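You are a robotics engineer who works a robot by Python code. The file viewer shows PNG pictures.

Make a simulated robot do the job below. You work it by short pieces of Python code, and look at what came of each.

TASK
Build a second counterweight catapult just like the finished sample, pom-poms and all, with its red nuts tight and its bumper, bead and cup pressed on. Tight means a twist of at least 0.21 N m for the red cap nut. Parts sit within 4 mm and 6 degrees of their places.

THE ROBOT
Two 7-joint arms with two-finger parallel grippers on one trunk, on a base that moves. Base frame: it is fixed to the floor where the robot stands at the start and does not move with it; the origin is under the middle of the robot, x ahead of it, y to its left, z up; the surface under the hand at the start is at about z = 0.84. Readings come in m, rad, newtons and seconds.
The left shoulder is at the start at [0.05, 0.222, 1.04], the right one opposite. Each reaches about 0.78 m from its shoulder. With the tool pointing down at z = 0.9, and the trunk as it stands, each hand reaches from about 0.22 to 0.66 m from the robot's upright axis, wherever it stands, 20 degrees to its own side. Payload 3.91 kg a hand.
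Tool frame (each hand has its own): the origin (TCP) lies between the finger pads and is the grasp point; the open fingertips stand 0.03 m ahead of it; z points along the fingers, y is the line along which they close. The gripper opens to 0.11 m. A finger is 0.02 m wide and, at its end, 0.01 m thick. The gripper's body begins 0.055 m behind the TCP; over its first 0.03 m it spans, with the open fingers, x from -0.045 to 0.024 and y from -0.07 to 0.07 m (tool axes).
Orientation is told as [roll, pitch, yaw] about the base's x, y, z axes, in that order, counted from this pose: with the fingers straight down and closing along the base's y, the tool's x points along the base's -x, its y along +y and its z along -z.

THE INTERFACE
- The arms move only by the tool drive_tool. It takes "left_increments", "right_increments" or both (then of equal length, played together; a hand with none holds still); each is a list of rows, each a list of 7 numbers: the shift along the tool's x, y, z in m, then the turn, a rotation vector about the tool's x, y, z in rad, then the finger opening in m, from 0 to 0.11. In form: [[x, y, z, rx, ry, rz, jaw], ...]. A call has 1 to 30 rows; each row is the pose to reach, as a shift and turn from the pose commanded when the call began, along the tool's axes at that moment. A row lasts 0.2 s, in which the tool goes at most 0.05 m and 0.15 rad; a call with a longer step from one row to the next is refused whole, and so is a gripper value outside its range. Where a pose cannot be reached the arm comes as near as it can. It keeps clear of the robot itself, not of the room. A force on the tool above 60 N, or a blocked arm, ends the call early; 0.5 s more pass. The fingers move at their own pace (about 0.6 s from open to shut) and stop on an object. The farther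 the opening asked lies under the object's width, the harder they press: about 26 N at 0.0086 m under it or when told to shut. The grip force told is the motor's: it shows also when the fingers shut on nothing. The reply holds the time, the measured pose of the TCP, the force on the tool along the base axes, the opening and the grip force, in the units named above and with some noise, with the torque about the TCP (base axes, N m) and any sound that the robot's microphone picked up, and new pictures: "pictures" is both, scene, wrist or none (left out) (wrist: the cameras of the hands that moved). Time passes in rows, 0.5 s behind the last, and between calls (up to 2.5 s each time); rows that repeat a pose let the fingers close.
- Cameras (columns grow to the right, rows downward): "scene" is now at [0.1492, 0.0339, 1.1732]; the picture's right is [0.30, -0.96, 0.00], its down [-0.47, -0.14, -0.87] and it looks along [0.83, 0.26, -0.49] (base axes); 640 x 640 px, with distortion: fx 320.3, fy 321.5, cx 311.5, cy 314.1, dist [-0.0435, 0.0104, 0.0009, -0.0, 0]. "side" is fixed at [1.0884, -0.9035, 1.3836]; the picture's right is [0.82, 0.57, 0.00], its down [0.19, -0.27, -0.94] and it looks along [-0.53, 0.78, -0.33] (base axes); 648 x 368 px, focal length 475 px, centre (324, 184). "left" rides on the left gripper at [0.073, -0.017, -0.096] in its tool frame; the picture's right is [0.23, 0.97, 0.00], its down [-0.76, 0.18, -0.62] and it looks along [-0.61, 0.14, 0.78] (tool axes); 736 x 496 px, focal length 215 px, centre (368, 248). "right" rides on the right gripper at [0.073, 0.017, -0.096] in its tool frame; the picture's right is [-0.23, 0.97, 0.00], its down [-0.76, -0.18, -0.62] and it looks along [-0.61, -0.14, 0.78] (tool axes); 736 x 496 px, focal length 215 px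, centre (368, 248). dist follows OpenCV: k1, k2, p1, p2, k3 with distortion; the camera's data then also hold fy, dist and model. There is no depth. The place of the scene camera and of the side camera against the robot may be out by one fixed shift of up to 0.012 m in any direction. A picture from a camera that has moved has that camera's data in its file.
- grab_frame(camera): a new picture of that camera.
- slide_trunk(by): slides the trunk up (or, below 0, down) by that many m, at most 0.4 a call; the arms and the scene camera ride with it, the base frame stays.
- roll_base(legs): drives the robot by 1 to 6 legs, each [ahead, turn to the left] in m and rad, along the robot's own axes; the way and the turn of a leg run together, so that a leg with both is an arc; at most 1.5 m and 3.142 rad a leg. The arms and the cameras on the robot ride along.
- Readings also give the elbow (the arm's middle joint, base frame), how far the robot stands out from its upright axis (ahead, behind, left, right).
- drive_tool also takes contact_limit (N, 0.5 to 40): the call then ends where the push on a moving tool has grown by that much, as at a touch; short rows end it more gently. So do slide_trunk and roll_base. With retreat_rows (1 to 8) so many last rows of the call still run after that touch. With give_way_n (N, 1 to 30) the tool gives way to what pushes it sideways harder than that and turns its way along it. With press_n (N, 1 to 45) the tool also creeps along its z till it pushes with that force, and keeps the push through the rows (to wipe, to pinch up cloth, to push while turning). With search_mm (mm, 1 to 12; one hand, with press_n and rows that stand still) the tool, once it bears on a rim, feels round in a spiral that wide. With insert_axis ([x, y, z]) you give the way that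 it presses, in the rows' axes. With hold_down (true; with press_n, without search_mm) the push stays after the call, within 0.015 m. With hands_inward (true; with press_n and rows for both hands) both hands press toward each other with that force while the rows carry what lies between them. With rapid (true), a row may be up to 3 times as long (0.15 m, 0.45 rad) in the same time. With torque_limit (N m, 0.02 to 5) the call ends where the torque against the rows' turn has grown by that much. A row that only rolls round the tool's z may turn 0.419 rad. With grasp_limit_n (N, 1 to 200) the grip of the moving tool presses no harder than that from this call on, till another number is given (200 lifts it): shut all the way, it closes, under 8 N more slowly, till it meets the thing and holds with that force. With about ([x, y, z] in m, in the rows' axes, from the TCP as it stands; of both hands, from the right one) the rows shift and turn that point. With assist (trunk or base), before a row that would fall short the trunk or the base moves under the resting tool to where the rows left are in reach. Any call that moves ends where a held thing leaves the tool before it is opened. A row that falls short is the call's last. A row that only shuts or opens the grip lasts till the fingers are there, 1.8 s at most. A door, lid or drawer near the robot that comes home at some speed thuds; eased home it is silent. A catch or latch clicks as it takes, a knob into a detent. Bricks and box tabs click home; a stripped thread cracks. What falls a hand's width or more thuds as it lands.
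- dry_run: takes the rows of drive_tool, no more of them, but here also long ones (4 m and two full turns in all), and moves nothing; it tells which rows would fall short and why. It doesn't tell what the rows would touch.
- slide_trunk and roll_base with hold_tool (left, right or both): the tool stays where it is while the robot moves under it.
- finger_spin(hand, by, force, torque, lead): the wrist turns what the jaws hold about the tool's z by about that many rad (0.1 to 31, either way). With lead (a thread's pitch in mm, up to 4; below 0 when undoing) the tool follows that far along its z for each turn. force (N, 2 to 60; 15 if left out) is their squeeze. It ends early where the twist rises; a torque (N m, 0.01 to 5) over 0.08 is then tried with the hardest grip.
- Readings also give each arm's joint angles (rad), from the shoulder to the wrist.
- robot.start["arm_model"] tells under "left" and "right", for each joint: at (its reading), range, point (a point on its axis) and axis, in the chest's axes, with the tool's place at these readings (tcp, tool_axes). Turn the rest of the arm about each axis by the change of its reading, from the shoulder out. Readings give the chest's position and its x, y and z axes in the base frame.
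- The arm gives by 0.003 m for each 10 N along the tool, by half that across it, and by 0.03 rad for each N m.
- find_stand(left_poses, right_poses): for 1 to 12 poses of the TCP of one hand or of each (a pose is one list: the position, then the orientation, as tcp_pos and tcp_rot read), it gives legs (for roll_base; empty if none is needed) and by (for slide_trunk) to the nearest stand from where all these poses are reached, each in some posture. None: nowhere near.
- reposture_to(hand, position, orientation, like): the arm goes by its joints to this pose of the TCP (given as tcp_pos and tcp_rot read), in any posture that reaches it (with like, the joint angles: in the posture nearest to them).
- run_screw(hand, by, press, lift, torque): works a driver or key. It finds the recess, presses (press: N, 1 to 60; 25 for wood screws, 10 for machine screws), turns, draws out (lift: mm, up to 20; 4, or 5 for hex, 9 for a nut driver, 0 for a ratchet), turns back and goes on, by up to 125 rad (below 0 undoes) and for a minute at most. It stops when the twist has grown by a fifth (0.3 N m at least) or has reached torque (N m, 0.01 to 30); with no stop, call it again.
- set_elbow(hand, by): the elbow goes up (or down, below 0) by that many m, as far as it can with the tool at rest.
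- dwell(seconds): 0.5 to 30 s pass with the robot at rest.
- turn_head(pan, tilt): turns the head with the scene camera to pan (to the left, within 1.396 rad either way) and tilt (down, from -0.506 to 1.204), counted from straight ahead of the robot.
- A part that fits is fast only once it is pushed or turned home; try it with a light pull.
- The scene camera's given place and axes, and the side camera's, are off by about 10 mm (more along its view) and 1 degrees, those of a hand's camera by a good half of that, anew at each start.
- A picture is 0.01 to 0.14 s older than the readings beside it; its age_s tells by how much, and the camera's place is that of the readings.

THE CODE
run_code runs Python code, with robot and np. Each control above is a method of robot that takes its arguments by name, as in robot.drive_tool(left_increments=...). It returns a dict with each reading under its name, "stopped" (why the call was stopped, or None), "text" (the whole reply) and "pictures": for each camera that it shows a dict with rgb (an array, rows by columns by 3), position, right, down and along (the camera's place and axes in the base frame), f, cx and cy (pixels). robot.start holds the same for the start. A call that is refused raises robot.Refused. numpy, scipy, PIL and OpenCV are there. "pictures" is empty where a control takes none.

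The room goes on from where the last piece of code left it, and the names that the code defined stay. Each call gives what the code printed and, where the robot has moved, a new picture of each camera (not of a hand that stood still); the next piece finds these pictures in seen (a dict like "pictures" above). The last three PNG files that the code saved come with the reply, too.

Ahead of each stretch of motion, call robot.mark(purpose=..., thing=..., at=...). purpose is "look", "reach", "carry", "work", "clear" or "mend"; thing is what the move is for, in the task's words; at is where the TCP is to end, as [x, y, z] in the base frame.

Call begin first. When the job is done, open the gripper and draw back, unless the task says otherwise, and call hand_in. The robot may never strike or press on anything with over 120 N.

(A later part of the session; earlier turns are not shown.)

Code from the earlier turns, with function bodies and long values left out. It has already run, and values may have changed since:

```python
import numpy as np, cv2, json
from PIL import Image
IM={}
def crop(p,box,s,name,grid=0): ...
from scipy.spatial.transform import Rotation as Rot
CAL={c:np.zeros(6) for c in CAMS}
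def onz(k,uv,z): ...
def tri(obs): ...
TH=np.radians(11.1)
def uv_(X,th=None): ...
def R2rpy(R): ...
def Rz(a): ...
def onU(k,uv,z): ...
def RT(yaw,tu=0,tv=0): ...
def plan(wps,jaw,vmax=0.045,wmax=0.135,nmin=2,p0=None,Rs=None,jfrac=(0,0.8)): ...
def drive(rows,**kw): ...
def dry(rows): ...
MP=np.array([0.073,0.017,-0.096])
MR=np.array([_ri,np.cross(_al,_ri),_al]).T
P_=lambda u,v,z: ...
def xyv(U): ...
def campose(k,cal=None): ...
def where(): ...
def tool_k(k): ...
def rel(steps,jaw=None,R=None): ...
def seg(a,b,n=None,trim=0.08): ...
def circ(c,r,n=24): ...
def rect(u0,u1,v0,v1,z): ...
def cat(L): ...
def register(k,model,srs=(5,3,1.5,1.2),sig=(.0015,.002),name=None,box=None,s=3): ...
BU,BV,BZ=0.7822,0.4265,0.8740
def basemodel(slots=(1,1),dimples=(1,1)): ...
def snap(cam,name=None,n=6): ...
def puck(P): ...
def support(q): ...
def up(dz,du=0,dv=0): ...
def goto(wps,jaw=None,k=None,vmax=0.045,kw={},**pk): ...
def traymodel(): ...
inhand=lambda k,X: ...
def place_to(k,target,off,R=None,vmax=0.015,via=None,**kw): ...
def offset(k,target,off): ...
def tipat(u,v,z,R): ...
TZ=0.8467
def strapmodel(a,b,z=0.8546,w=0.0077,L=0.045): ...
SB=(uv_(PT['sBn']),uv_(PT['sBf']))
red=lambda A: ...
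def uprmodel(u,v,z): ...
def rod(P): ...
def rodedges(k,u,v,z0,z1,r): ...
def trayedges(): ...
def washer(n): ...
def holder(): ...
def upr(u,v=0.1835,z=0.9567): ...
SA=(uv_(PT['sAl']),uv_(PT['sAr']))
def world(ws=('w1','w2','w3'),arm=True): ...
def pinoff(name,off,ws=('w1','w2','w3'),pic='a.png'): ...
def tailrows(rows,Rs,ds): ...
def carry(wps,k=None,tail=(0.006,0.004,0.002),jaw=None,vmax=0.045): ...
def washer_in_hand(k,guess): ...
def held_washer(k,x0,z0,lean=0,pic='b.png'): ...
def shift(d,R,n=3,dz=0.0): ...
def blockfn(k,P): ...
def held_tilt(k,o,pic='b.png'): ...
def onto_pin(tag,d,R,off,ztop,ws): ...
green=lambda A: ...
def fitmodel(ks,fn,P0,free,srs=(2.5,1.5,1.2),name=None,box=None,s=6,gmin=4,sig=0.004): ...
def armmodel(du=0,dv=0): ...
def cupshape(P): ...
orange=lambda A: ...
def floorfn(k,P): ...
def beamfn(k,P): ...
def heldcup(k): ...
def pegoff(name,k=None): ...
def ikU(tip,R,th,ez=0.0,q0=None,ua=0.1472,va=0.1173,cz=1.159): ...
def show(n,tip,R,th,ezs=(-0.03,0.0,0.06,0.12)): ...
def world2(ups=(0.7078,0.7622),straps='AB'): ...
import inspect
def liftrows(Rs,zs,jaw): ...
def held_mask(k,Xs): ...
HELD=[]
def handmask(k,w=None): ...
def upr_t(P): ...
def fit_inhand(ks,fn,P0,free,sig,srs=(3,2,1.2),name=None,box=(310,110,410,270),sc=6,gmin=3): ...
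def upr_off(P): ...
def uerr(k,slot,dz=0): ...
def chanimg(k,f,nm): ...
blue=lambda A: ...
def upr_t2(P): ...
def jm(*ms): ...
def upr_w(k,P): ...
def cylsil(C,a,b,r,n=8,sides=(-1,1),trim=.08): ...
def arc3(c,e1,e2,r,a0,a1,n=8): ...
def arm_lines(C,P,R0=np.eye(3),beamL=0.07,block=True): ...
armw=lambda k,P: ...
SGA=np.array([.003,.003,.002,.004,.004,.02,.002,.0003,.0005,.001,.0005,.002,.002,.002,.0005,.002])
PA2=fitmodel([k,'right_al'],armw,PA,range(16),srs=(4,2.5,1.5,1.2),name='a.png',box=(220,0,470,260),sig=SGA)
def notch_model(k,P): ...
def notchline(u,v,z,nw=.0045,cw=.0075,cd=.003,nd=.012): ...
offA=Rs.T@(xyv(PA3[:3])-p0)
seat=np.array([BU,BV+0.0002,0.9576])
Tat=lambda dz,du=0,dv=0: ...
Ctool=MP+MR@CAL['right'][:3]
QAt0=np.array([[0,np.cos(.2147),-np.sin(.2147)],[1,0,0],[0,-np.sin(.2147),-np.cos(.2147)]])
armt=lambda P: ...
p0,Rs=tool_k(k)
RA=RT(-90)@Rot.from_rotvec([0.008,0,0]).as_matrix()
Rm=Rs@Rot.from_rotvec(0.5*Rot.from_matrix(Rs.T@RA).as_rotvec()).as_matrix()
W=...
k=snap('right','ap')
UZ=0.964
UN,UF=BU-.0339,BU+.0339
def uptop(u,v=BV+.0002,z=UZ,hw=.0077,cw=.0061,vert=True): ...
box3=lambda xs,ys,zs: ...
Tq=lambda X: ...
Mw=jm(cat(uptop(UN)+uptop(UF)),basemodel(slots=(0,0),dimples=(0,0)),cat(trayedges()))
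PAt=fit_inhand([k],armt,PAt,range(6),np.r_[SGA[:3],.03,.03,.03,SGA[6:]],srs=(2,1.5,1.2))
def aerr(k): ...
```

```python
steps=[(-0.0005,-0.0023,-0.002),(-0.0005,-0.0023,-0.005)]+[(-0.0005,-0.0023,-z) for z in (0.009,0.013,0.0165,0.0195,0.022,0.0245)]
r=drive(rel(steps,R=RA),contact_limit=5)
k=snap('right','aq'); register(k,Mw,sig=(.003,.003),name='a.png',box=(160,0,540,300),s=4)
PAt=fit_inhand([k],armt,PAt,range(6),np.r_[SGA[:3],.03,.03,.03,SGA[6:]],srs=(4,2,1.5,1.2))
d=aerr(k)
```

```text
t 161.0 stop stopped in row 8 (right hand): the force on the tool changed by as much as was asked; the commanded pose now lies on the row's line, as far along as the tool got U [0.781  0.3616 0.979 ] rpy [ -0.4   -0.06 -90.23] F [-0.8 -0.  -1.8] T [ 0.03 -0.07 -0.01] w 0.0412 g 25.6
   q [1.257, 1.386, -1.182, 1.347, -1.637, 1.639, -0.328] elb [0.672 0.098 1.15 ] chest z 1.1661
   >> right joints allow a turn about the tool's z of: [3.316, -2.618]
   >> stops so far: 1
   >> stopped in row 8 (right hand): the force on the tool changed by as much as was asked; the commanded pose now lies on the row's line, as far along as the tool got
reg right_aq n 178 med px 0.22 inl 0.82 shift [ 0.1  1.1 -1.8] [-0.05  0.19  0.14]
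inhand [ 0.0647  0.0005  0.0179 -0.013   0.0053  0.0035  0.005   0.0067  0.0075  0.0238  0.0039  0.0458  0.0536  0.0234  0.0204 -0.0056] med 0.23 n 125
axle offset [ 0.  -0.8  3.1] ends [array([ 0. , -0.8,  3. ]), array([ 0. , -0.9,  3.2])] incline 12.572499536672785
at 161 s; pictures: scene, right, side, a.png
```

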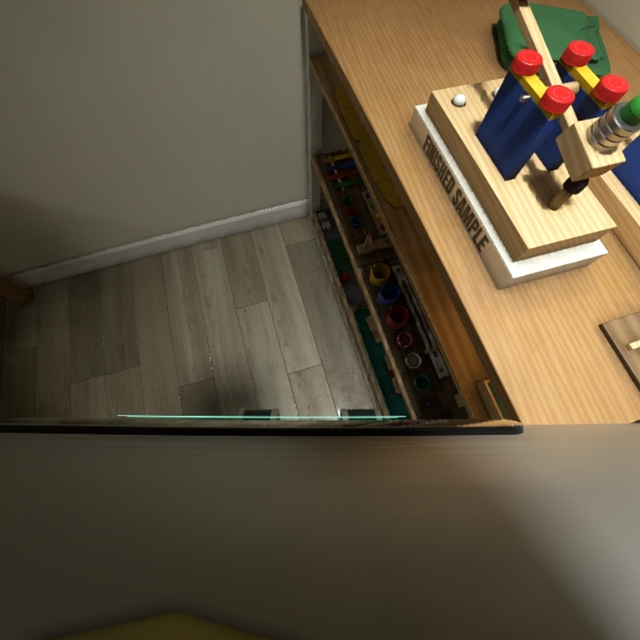

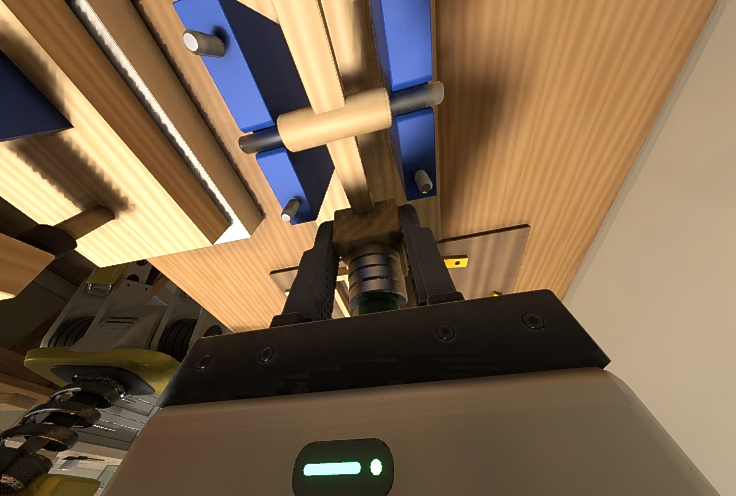

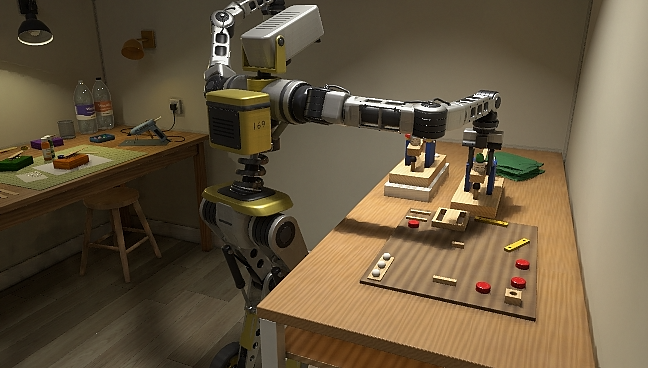

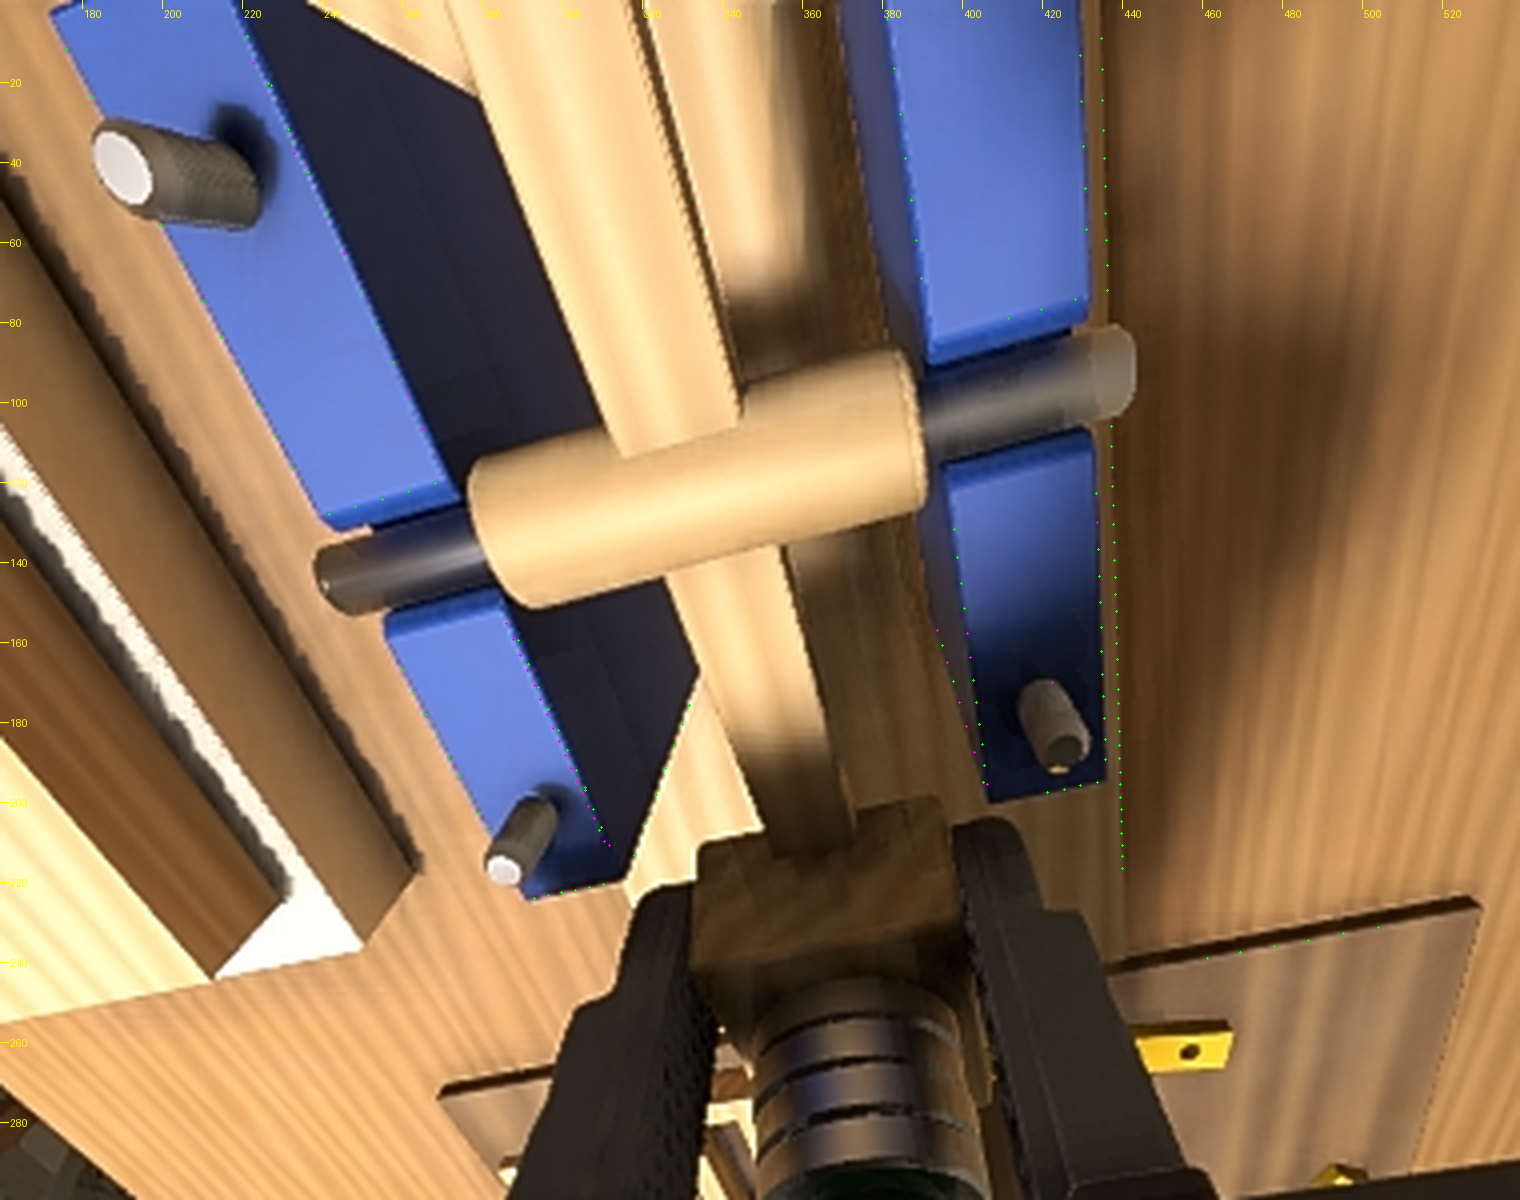

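```python
r=drive(rel([(0,0.0005,-0.0018),(0,0.0006,-0.003),(0,0.0006,-0.0035)],R=RA))
k=snap('right','ar'); register(k,Mw,sig=(.003,.003))
PAt=fit_inhand([k],armt,PAt,range(6),np.r_[SGA[:3],.03,.03,.03,SGA[6:]],srs=(4,2,1.5,1.2))
d=aerr(k)
ks=snap('side','ar',4); crop(IM[ks],(440,110,530,220),9,'b.png')
```

```text
t 161.8 stop None U [0.7811 0.3615 0.9785] rpy [ -0.29   0.4  -90.11] F [-0.2  0.4  1.2] T [ 0.26 -0.06  0.03] w 0.0412 g 25.7
   q [1.253, 1.391, -1.182, 1.351, -1.635, 1.628, -0.328] elb [0.669 0.094 1.152] chest z 1.1662
   >> right joints allow a turn about the tool's z of: [3.316, -2.618]
   >> stops so far: 1
reg right_ar n 188 med px 0.25 inl 0.84 shift [-0.4  1.5 -0.5] [-0.04  0.07  0.14]
inhand [ 0.0647  0.0005  0.018  -0.012   0.007   0.0031  0.005   0.0067  0.0075  0.0238  0.0039  0.0458  0.0536  0.0234  0.0204 -0.0056] med 0.23 n 123
axle offset [ 0.2 -0.9  2.4] ends [array([ 0.2, -0.8,  2.2]), array([ 0.2, -0.9,  2.6])] incline 13.015066623561186
at 162 s; pictures: scene, side, b.png
```

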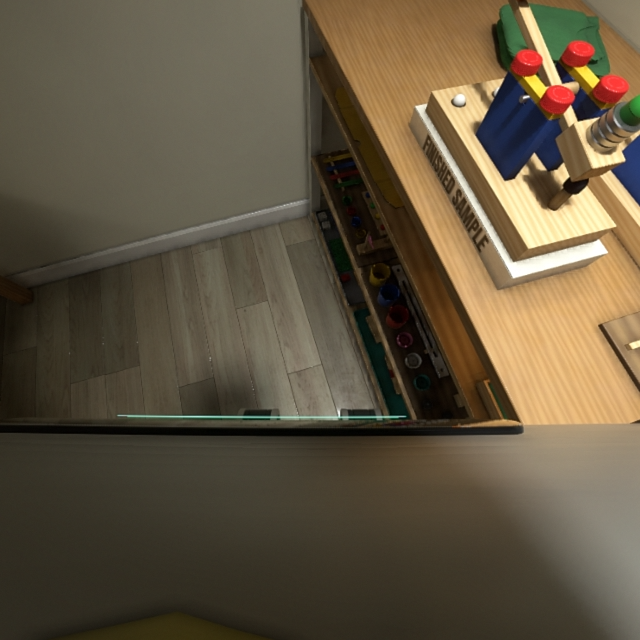

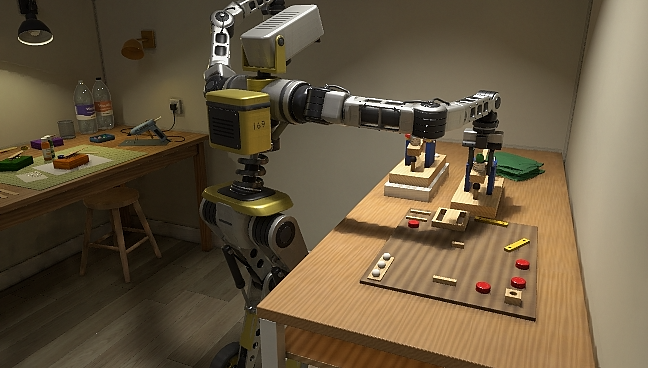

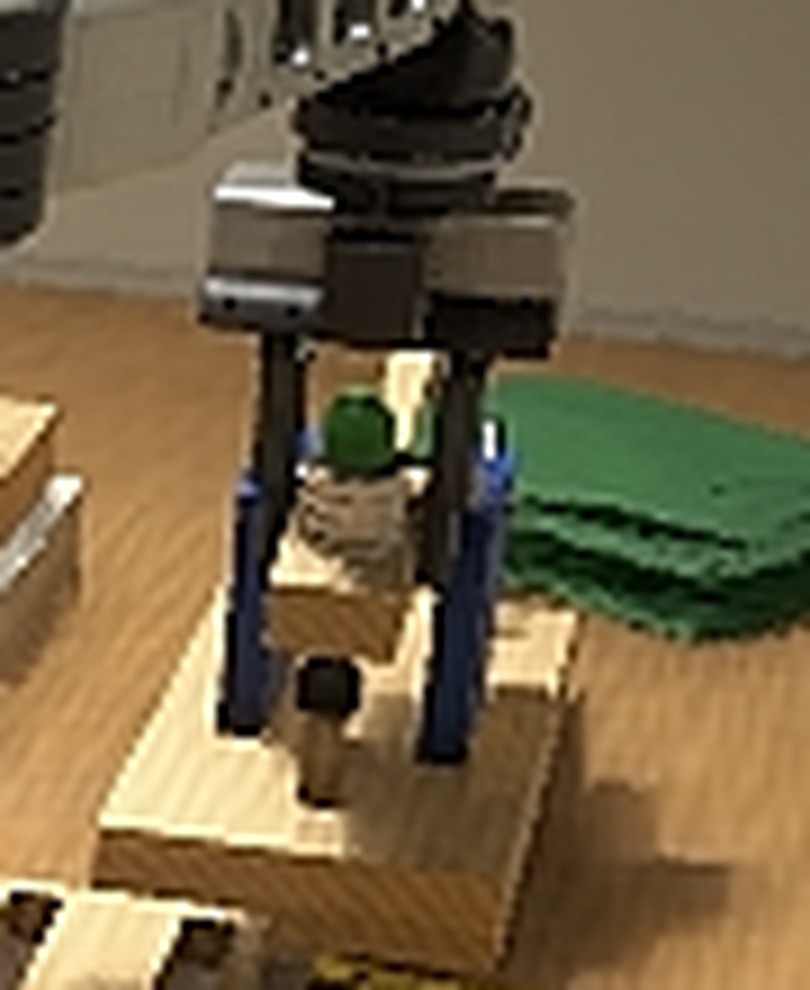

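```python
HELD[:]=[]
p0,Rs=tool_k(k); c_=PAt[:3]
def about(ang,jaw,dz=0):
    Q=Rot.from_rotvec([0,ang,0]).as_matrix(); return list(map(float,np.r_[c_-Q@c_+[0,0,dz],0,ang,0,jaw]))
print(about(np.radians(1.5),0))
robot.mark(purpose="clear",thing="catapult arm",at=list(map(float,p0)))
r=drive([about(np.radians(1.2),0.0,-0.0008),about(np.radians(1.2),0.056,-0.0008)])
k=snap('right','as'); register(k,Mw,sig=(.003,.003))
PW=fitmodel([k],armw,np.r_[seat+[0,0,.002],0.25,0,0,PA2[6:]],range(6),srs=(4,2.5,1.5,1.2),name='a.png',box=(200,0,480,300),sig=[.003,.003,.003,.05,.02,.02]); print(np.degrees(PW[3:6]))
ks=snap('side','as',4); crop(IM[ks],(380,100,530,220),8,'b.png')
```

```text
[-0.0004479069607335323, 1.0842021724855044e-19, 0.0016994786734396868, 0.0, 0.026179938779914945, 0.0, 0.0]
t 162.4 stop None U [0.7814 0.3586 0.9751] rpy [ -0.17   0.92 -90.11] F [-0.8 -0.3 -0.6] T [ 0.04 -0.02 -0.02] w 0.0564 g 0.2
   q [1.241, 1.403, -1.183, 1.367, -1.628, 1.607, -0.325] elb [0.672 0.088 1.147] chest z 1.1661
   >> right joints allow a turn about the tool's z of: [3.316, -2.618]
   >> stops so far: 1
reg right_as n 204 med px 0.22 inl 0.87 shift [-0.7  1.1 -0.8] [-0.03  0.14  0.15]
fit [ 0.7823  0.426   0.9601  0.2298 -0.0059  0.      0.005   0.0067  0.0075  0.0238  0.0039  0.0458  0.0536  0.0234  0.0204 -0.0056] med 0.23 n 124
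[13.1668 -0.3361  0.0006]
at 162 s; pictures: scene, right, side, a.png, b.png
```

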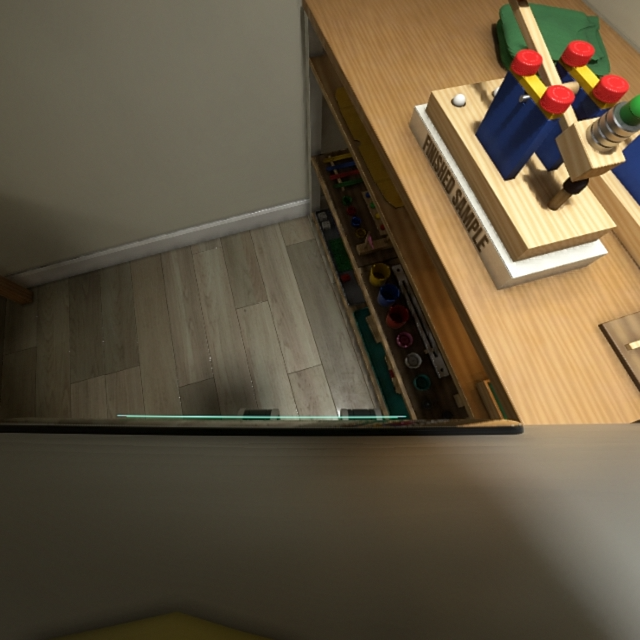

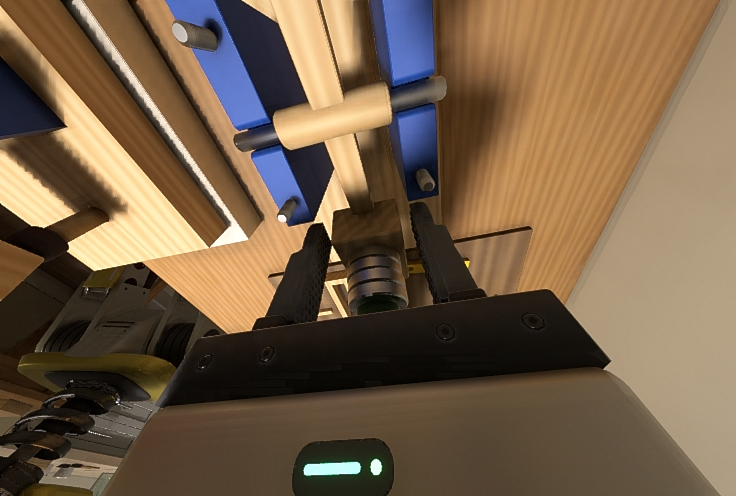

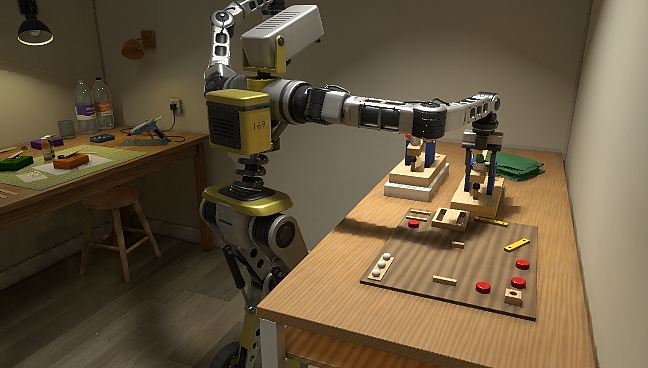

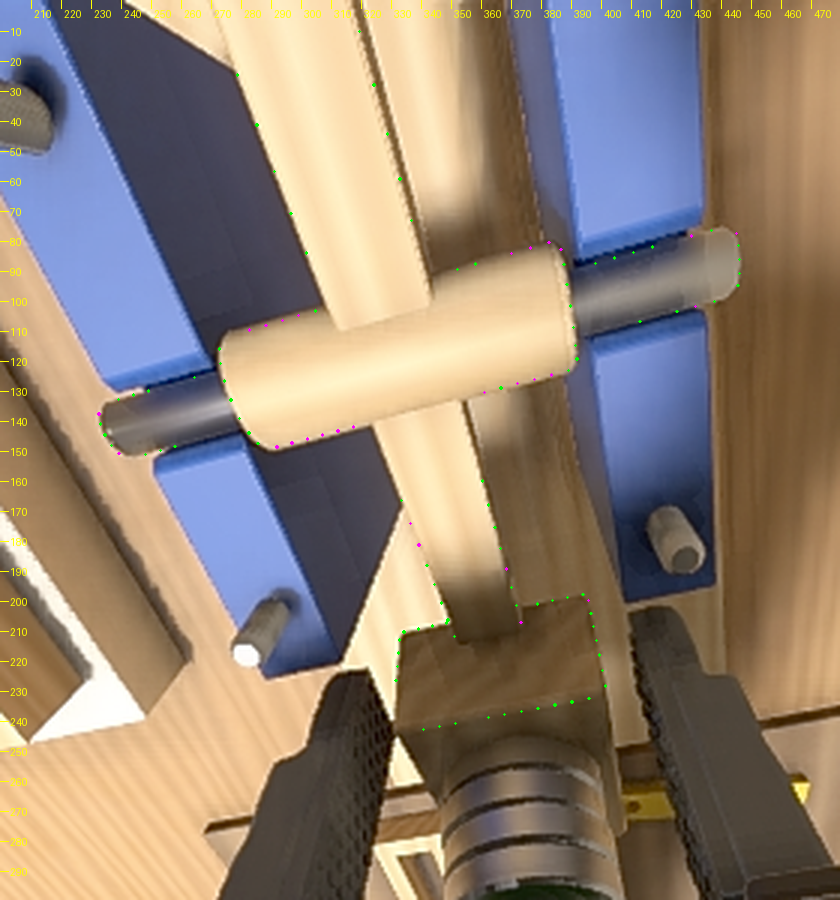

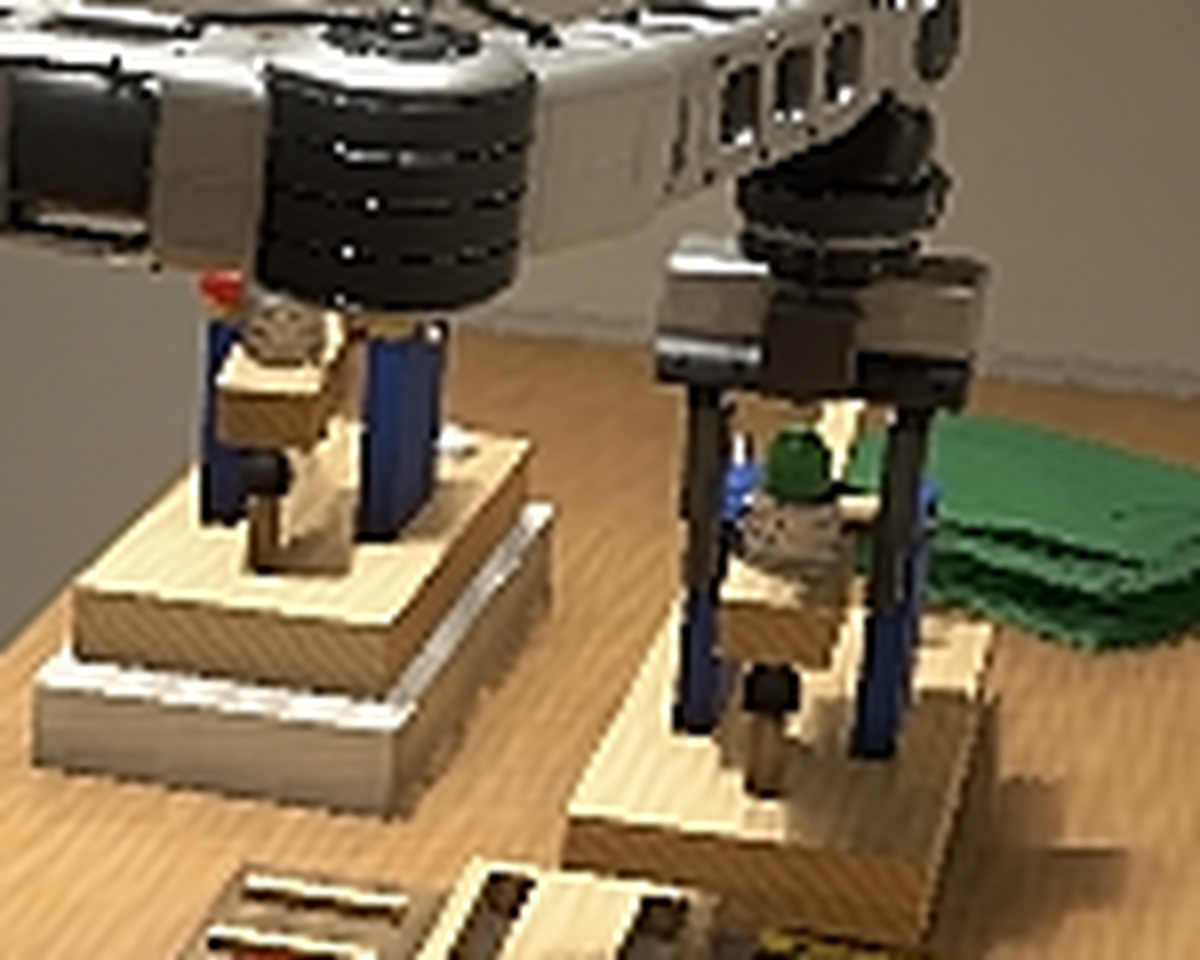

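```python
print(SA,SB)
def strap_pose(S):
    a,b=np.array(S[0][:2]),np.array(S[1][:2]); return (a+b)/2,np.degrees(np.arctan2(*(b-a)[::-1]))
cB,aB=strap_pose(SB); print(cB,aB)
GO=0.019
dirv=lambda a:np.array([np.cos(np.radians(a)),np.sin(np.radians(a))])
gB=cB-GO*dirv(aB); RB=RT(aB-180)
ZG=TZ+0.032+0.001
p0,Rs=tool_k(k)
W=[(p0+[0,0,0.060],Rs),(P_(0.790,0.335,1.062),RT(-110)),(P_(gB[0],gB[1]+0.005,1.015),RT(aB-180+18)),(P_(*gB,0.95),RB),(P_(*gB,ZG+0.005),RB)]
rows=plan(W,0.032,p0=p0,Rs=Rs,vmax=0.045,jfrac=(0.35,0.7))
for row in rows: print(np.round(uv_(p0+Rs@np.array(row[:3])),4),round(np.degrees(row[5])),round(row[6],3))
d=dry(rows)
```

```text
(array([0.9314, 0.1197, 0.8554]), array([0.8996, 0.0636, 0.8553])) (array([0.8088, 0.2255, 0.8546]), array([0.8721, 0.2157, 0.8546]))
[0.8405 0.2206] -8.848756563940293
[0.7818 0.3593 0.9884] 0 0.056
[0.7818 0.3593 1.0203] 0 0.056
[0.7835 0.3542 1.0499] 4 0.056
[0.7865 0.3456 1.0582] 12 0.056
[0.7895 0.3364 1.0619] 19 0.056
[0.7932 0.3251 1.0614] 26 0.056
[0.7977 0.3112 1.0594] 34 0.056
[0.8026 0.2956 1.056 ] 41 0.051
[0.8077 0.2794 1.0512] 48 0.051
[0.8124 0.2638 1.0452] 56 0.044
[0.8166 0.2498 1.0379] 63 0.044
[0.8197 0.2383 1.0295] 70 0.037
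[0.8214 0.2306 1.02  ] 77 0.032
[0.8217 0.2272 1.0084] 85 0.032
[0.8217 0.2251 0.99  ] 92 0.032
[0.8217 0.2236 0.9569] 99 0.032
[0.8217 0.2235 0.9187] 99 0.032
[0.8217 0.2235 0.8946] 99 0.032
[0.8217 0.2235 0.8847] 99 0.032
dry: 19 every row is in reach
at 162 s; pictures: scene, side
```

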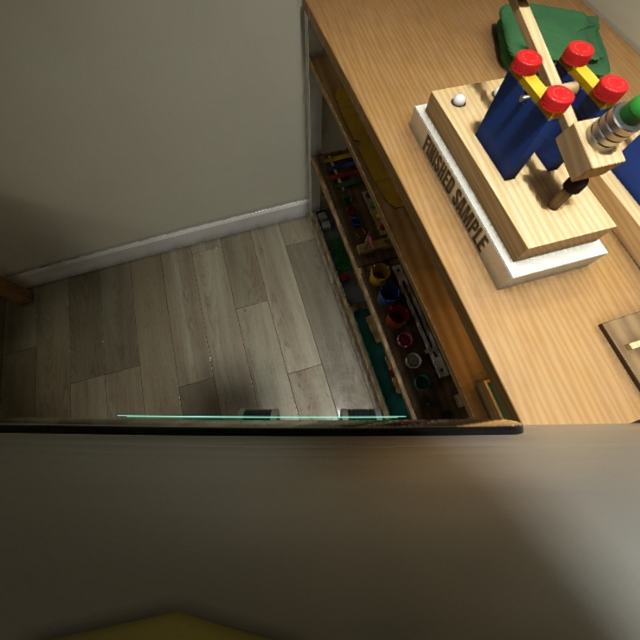

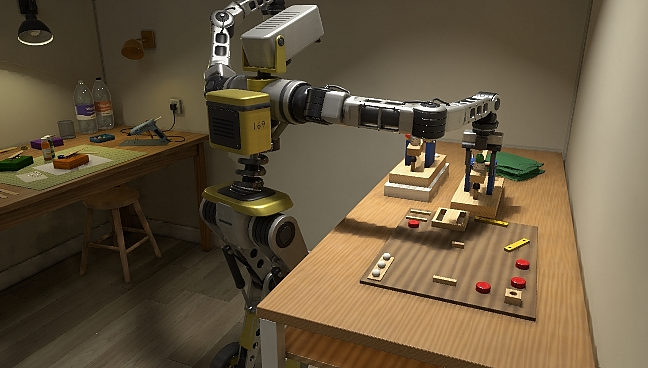

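```python
W=[(p0+[0,0,0.066],Rs),(P_(0.790,0.335,1.072),RT(-110)),(P_(gB[0],gB[1]+0.005,1.025),RT(aB-180+18)),(P_(*gB,0.95),RB),(P_(*gB,ZG+0.005),RB)]
robot.mark(purpose="reach",thing="yellow strap",at=list(map(float,P_(*gB,ZG))))
r=goto(W,0.032,k=k,jfrac=(0.35,0.7))
k=snap('right','at')
Mt=lambda straps:jm(cat(trayedges()+holder()+sum([strapmodel(*s) for s in straps],[])),cat(rect(BU-.0647,BU+.0647,BV-.1494,BV+.1494,BZ)))
register(k,Mt([SA,SB]),sig=(.002,.003),name='a.png',box=(100,0,700,330),s=2.4)
d=offset(k,(*gB,ZG),np.zeros(3))
```

```text
dry: 19 every row is in reach
t 166.7 stop None U [0.8204 0.2254 0.8852] rpy [ -0.11   0.29 171.23] F [-0.4  0.2  0.5] T [-0.02 -0.02 -0.02] w 0.0323 g 0.1
   q [1.091, 1.702, -1.47, 1.421, -1.452, 1.208, 1.147] elb [0.655 0.008 1.174] chest z 1.1637
   >> right joints allow a turn about the tool's z of: [1.745, -4.014]
   >> stops so far: 1
reg right_at n 224 med px 0.23 inl 0.77 shift [ 0.4  0.5 -0.1] [ 0.01 -0.03  0.06]
offset mm [-1.4  0.5  5.7] rpy [ -0.12   0.24 171.35]
at 167 s; pictures: scene, right, side, a.png
```

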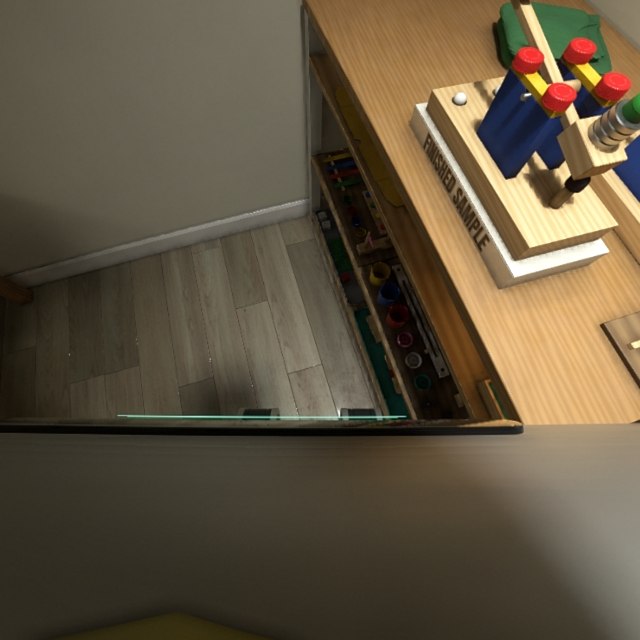

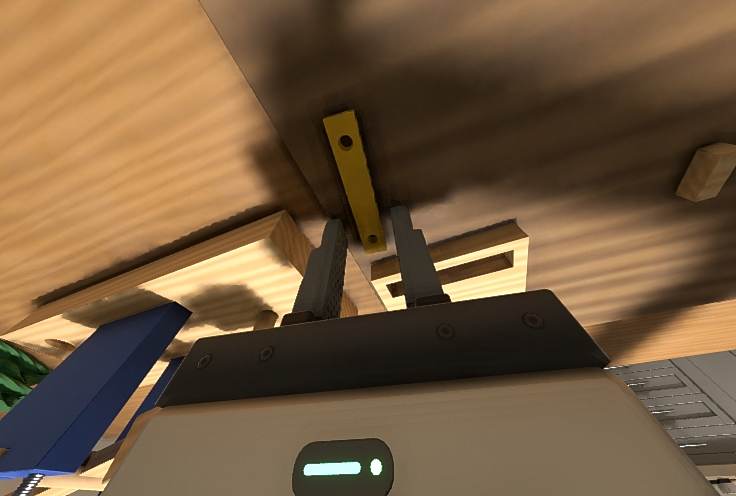

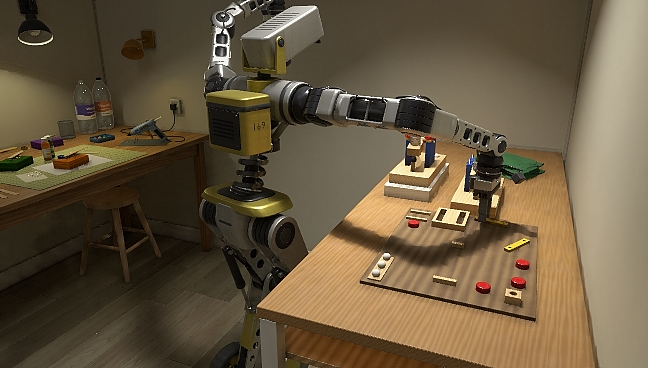

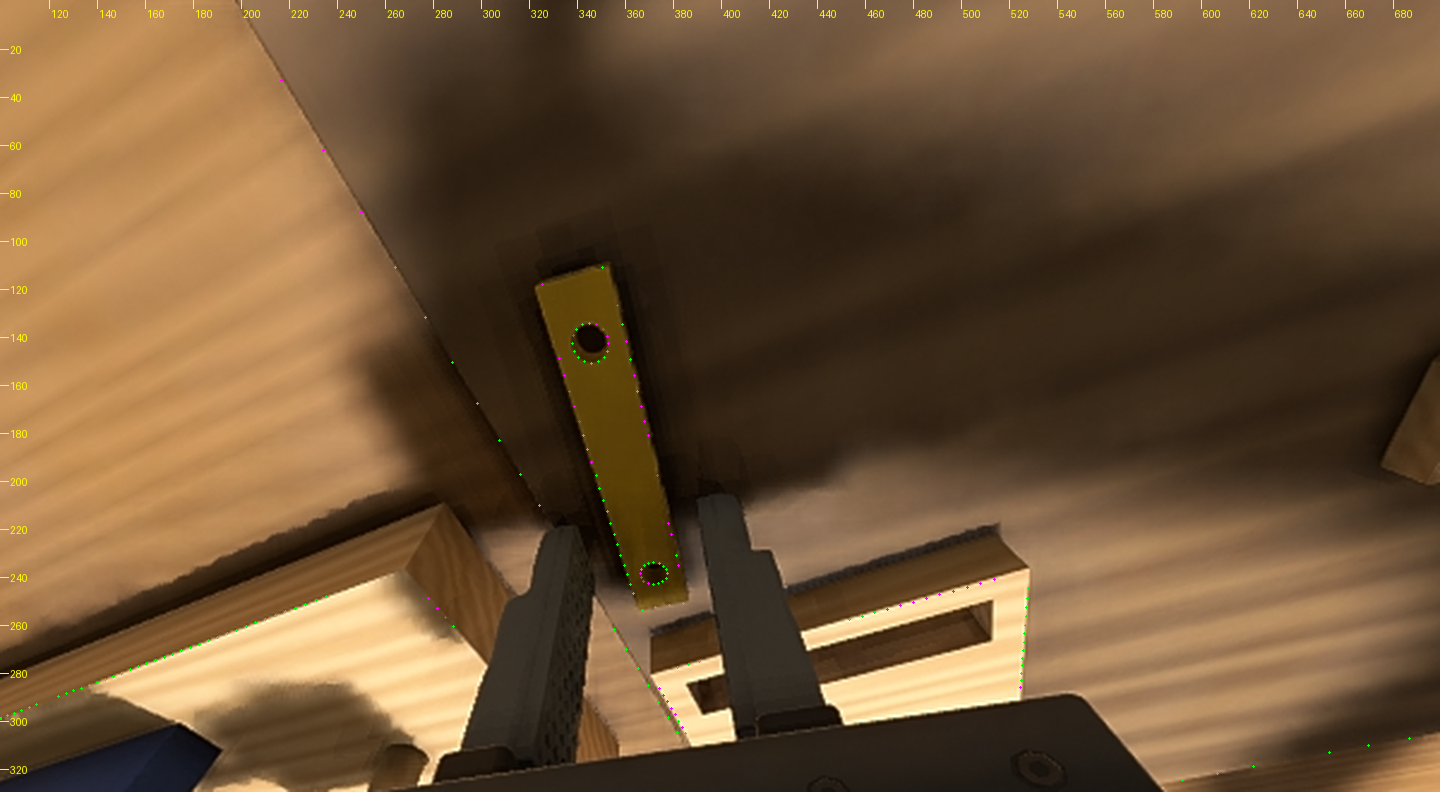

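```python
rows=rel([(0.0007,-0.0004,-0.004),(0.0008,-0.0005,-0.0053),(0.0008,-0.0005,-0.0053)],R=RB); rows[2][6]=0.0
r=drive(rows)
k=snap('right','au'); register(k,Mt([SA]),sig=(.002,.003))
d=offset(k,(*gB,ZG),np.zeros(3))
def strap_t(P):
    x0,y0,zt,rx,ry,rz,hw,hl,hr=P; Q=Rot.from_rotvec([rx,ry,rz]).as_matrix(); o=np.array([x0,y0,zt]); T=lambda X:np.array(X)@Q.T+o
    L=[seg(T((hl,-hw,0)),T((hl,hw,0)),n=10)]+[seg(T((hl,s*hw,0)),T((0.0,s*hw,0)),n=16) for s in (-1,1)]
    L+=[arc3(T((.032,0,0)),Q[:,0],Q[:,1],hr,0,340,18),arc3(T((-.032,0,0)),Q[:,0],Q[:,1],hr,-20,220,10)]
    return L
SGS=[.002,.0005,.0007,.005,.005,.01,.0004,.0005,.0005]
p0,Rs=tool_k(k)
PS=fit_inhand([k],strap_t,[GO,0,uv_(p0)[2]-.8546,0,0,0,.0077,.045,.004],range(9),SGS,name='a.png',box=(300,90,410,280),sc=6,gmin=1.5)
# studs
def studs_fn(k,P):
    C=uv_(campose(k)[0]); L=[]
    for i in range(4):
        u,v=P[2*i:2*i+2]; L+=cylsil(C,(u,v,UZ+.001),(u,v,P[8]-.0015),P[9],7)+[circ((u,v,P[8]),P[10],12)]
    return L
STU=fitmodel(['right_ap','right_as','right_aq'],studs_fn,[UN,BV-.032,UN,BV+.032,UF,BV-.032,UF,BV+.032,.979,.003,.0022],range(11),name='b.png',box=(190,0,450,220),sig=.002)
```

```text
t 168.0 stop None U [0.8223 0.2258 0.8787] rpy [ -0.23   0.17 170.82] F [-0.1  0.6 -0.2] T [-0.03 -0.01 -0.01] w 0.015 g 26.0
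   q [1.082, 1.689, -1.478, 1.401, -1.445, 1.19, 1.145] elb [0.652 0.012 1.174] chest z 1.1636
   >> right joints allow a turn about the tool's z of: [1.745, -4.014]
   >> stops so far: 1
reg right_au n 137 med px 0.2 inl 0.95 shift [ 1.  -0.5 -0.2] [-0.08 -0.04  0.16]
offset mm [ 1.1  1.  -0.1] rpy [ -0.15   0.22 170.91]
inhand [ 0.0184 -0.0003  0.0238  0.0001 -0.0013 -0.0019  0.0079  0.0458  0.0038] med 0.07 n 73
fit [0.7471 0.3932 0.7472 0.4586 0.8166 0.3932 0.8153 0.4586 0.9769 0.0031 0.002 ] med 0.18 n 208
at 168 s; pictures: scene, right, side, a.png, b.png
```

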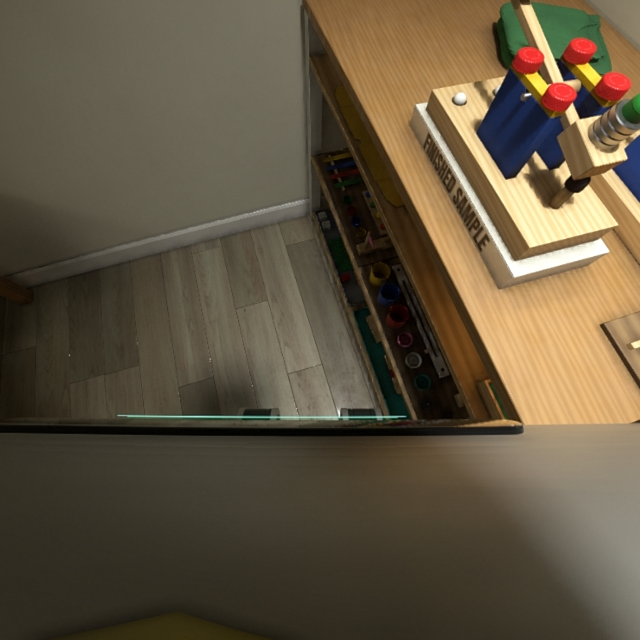

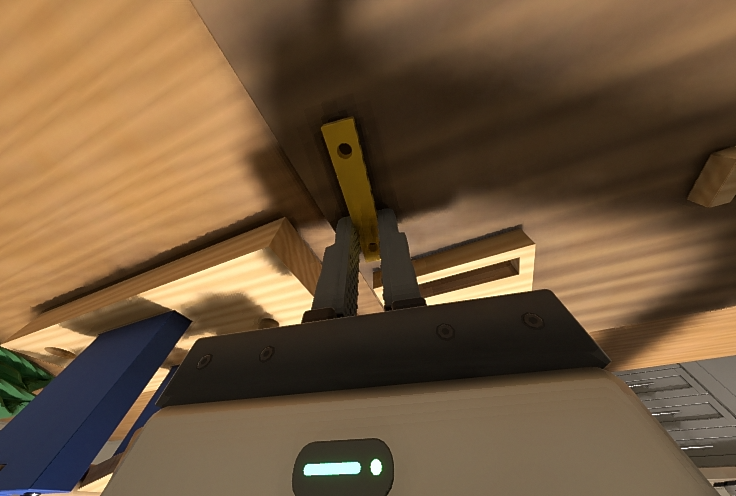

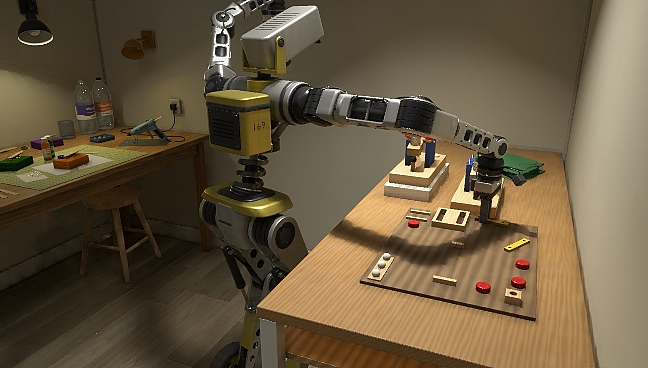

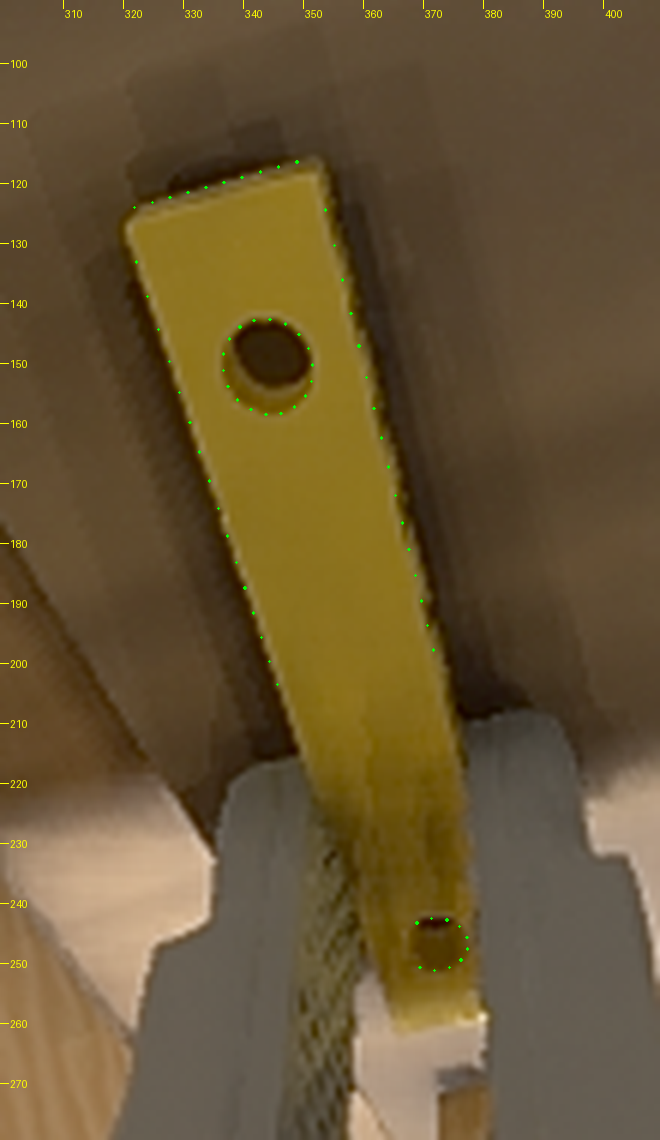

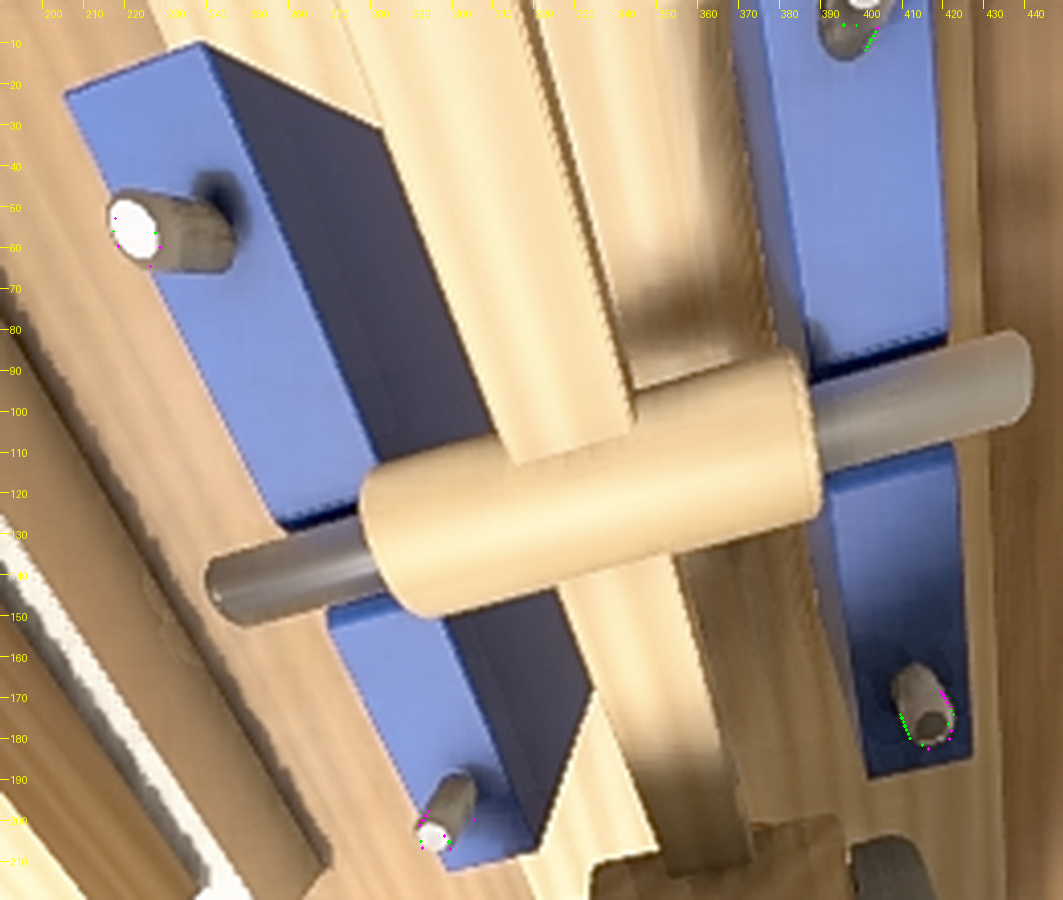

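```python
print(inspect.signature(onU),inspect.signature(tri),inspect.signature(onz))
def ray(k,px):
    C,R=campose(k); d=R@np.array([(px[0]-368)/215,(px[1]-248)/215,1]); return uv_(C),uv_(d)
def atU(k,px,u): C,d=ray(k,px); return C+d*(u-C[0])/d[0]
def atZ(k,px,z): C,d=ray(k,px); return C+d*(z-C[2])/d[2]
for kk,px in [('right_ap',(221.7,55)),('right_ap',(294.8,203.2)),('right_aq',(189.8,40.6)),('right_aq',(284.6,216.5))]: print(kk,atU(kk,px,UN))
print(atU('right_ak',(516.5,173.5),UF))
STU=fitmodel(['right_ap','right_as','right_aq'],studs_fn,[UN,BV-.032,UN,BV+.032,UF,BV-.032,UF,BV+.032,.9812,.003,.0022],range(11),srs=(2,1.5,1.2),name='b.png',box=(190,0,450,220),sig=.002)
```

```text
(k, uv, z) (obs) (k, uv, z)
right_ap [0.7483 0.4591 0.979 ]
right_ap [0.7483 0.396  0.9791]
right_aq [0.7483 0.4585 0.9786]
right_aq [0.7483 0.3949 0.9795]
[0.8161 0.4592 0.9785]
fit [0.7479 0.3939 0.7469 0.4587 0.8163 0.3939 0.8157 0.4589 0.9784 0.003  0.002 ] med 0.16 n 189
at 168 s; pictures: b.png
```

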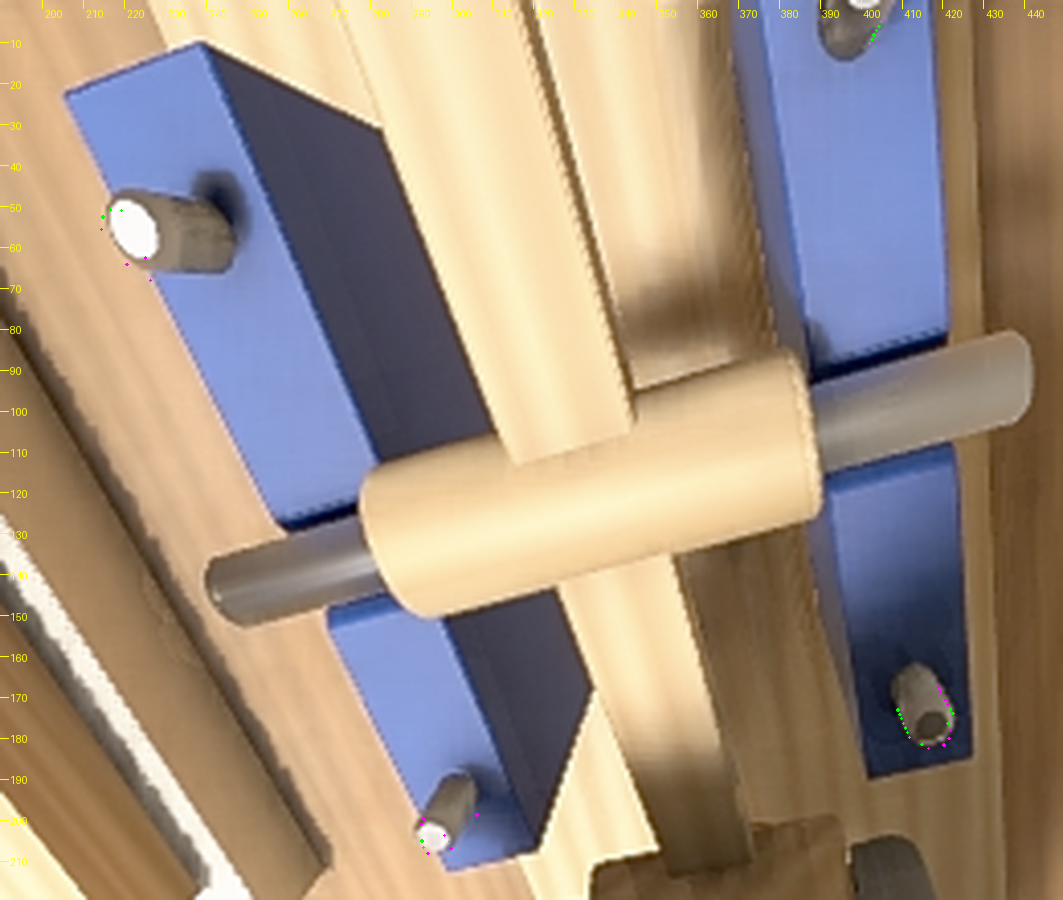

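```python
SV=BV+0.0004
def strap_off(P):
    Q=Rot.from_rotvec(P[3:6]).as_matrix(); return P[:3]+Q@np.array([0,0,0.008]),Q
offS,QS=strap_off(PS); offS[2]=uv_(p0)[2]-TZ; RS=RT(-90)@QS.T; print(offS)
tgt=np.array([UF,SV,UZ]); T=xyv(tgt)-RS@offS
robot.mark(purpose="carry",thing="yellow strap",at=list(map(float,T)))
W=[(p0+[0,0,0.07],Rs),(P_(0.826,0.245,1.02),RT(-165)),(P_(0.828,0.32,1.060),RT(-125)),(T+xyv((0.002,-0.012,0.050)),RT(-96)),(T+[0,0,0.036],RS),(T+[0,0,0.0185],RS)]
r=carry(W,k=k,tail=(0.004,0.002))
k=snap('right','av')
HELD[:]=[box3((-.028,.065),(-.009,.009),(.023,.033))]
PS=fit_inhand([k],strap_t,PS,range(6),SGS,name='b.png',box=(300,90,410,280),sc=6,gmin=1.5)
Mw=jm(cat(uptop(UN)+uptop(UF)),basemodel(slots=(0,0),dimples=(1,1)),cat(trayedges()))
register(k,Mw,sig=(.003,.003),name='a.png',box=(140,0,500,300),s=4)
def serr(k,tgt):
    p,R=tool_k(k); o,Q=strap_off(PS); c=p+R@o
    print('strap offset',np.round((uv_(c)-tgt)*1e3,1),'holes',[np.round((uv_(c+R@Q@np.array([s*.032,0,0]))-tgt-[0,s*.032,0])*1e3,1) for s in (-1,1)]); return uv_(c)-tgt
d=serr(k,tgt)
```

```text
[ 0.0184 -0.0003  0.0329]
dry: 20 every row is in reach
t 172.4 stop None U [0.8163 0.4084 1.0154] rpy [  0.06   0.4  -90.11] F [ 0.5  0.6 -0.9] T [0.   0.01 0.02] w 0.0149 g 25.3
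   q [1.381, 1.143, -1.091, 0.967, -1.812, 1.768, -0.496] elb [0.666 0.165 1.15 ] chest z 1.169
   >> right joints allow a turn about the tool's z of: [3.491, -2.443]
   >> stops so far: 1
inhand [ 0.0182 -0.0004  0.0248 -0.0002 -0.0054 -0.002   0.0079  0.0458  0.0038] med 0.07 n 68
reg right_av n 218 med px 0.08 inl 0.83 shift [-0.3  1.6 -1.2] [-0.14  0.09  0.16]
strap offset [ 0.5  0.  18.7] holes [array([ 0.6,  0. , 18.7]), array([ 0.4,  0. , 18.7])]
at 172 s; pictures: scene, right, side, b.png, a.png
```

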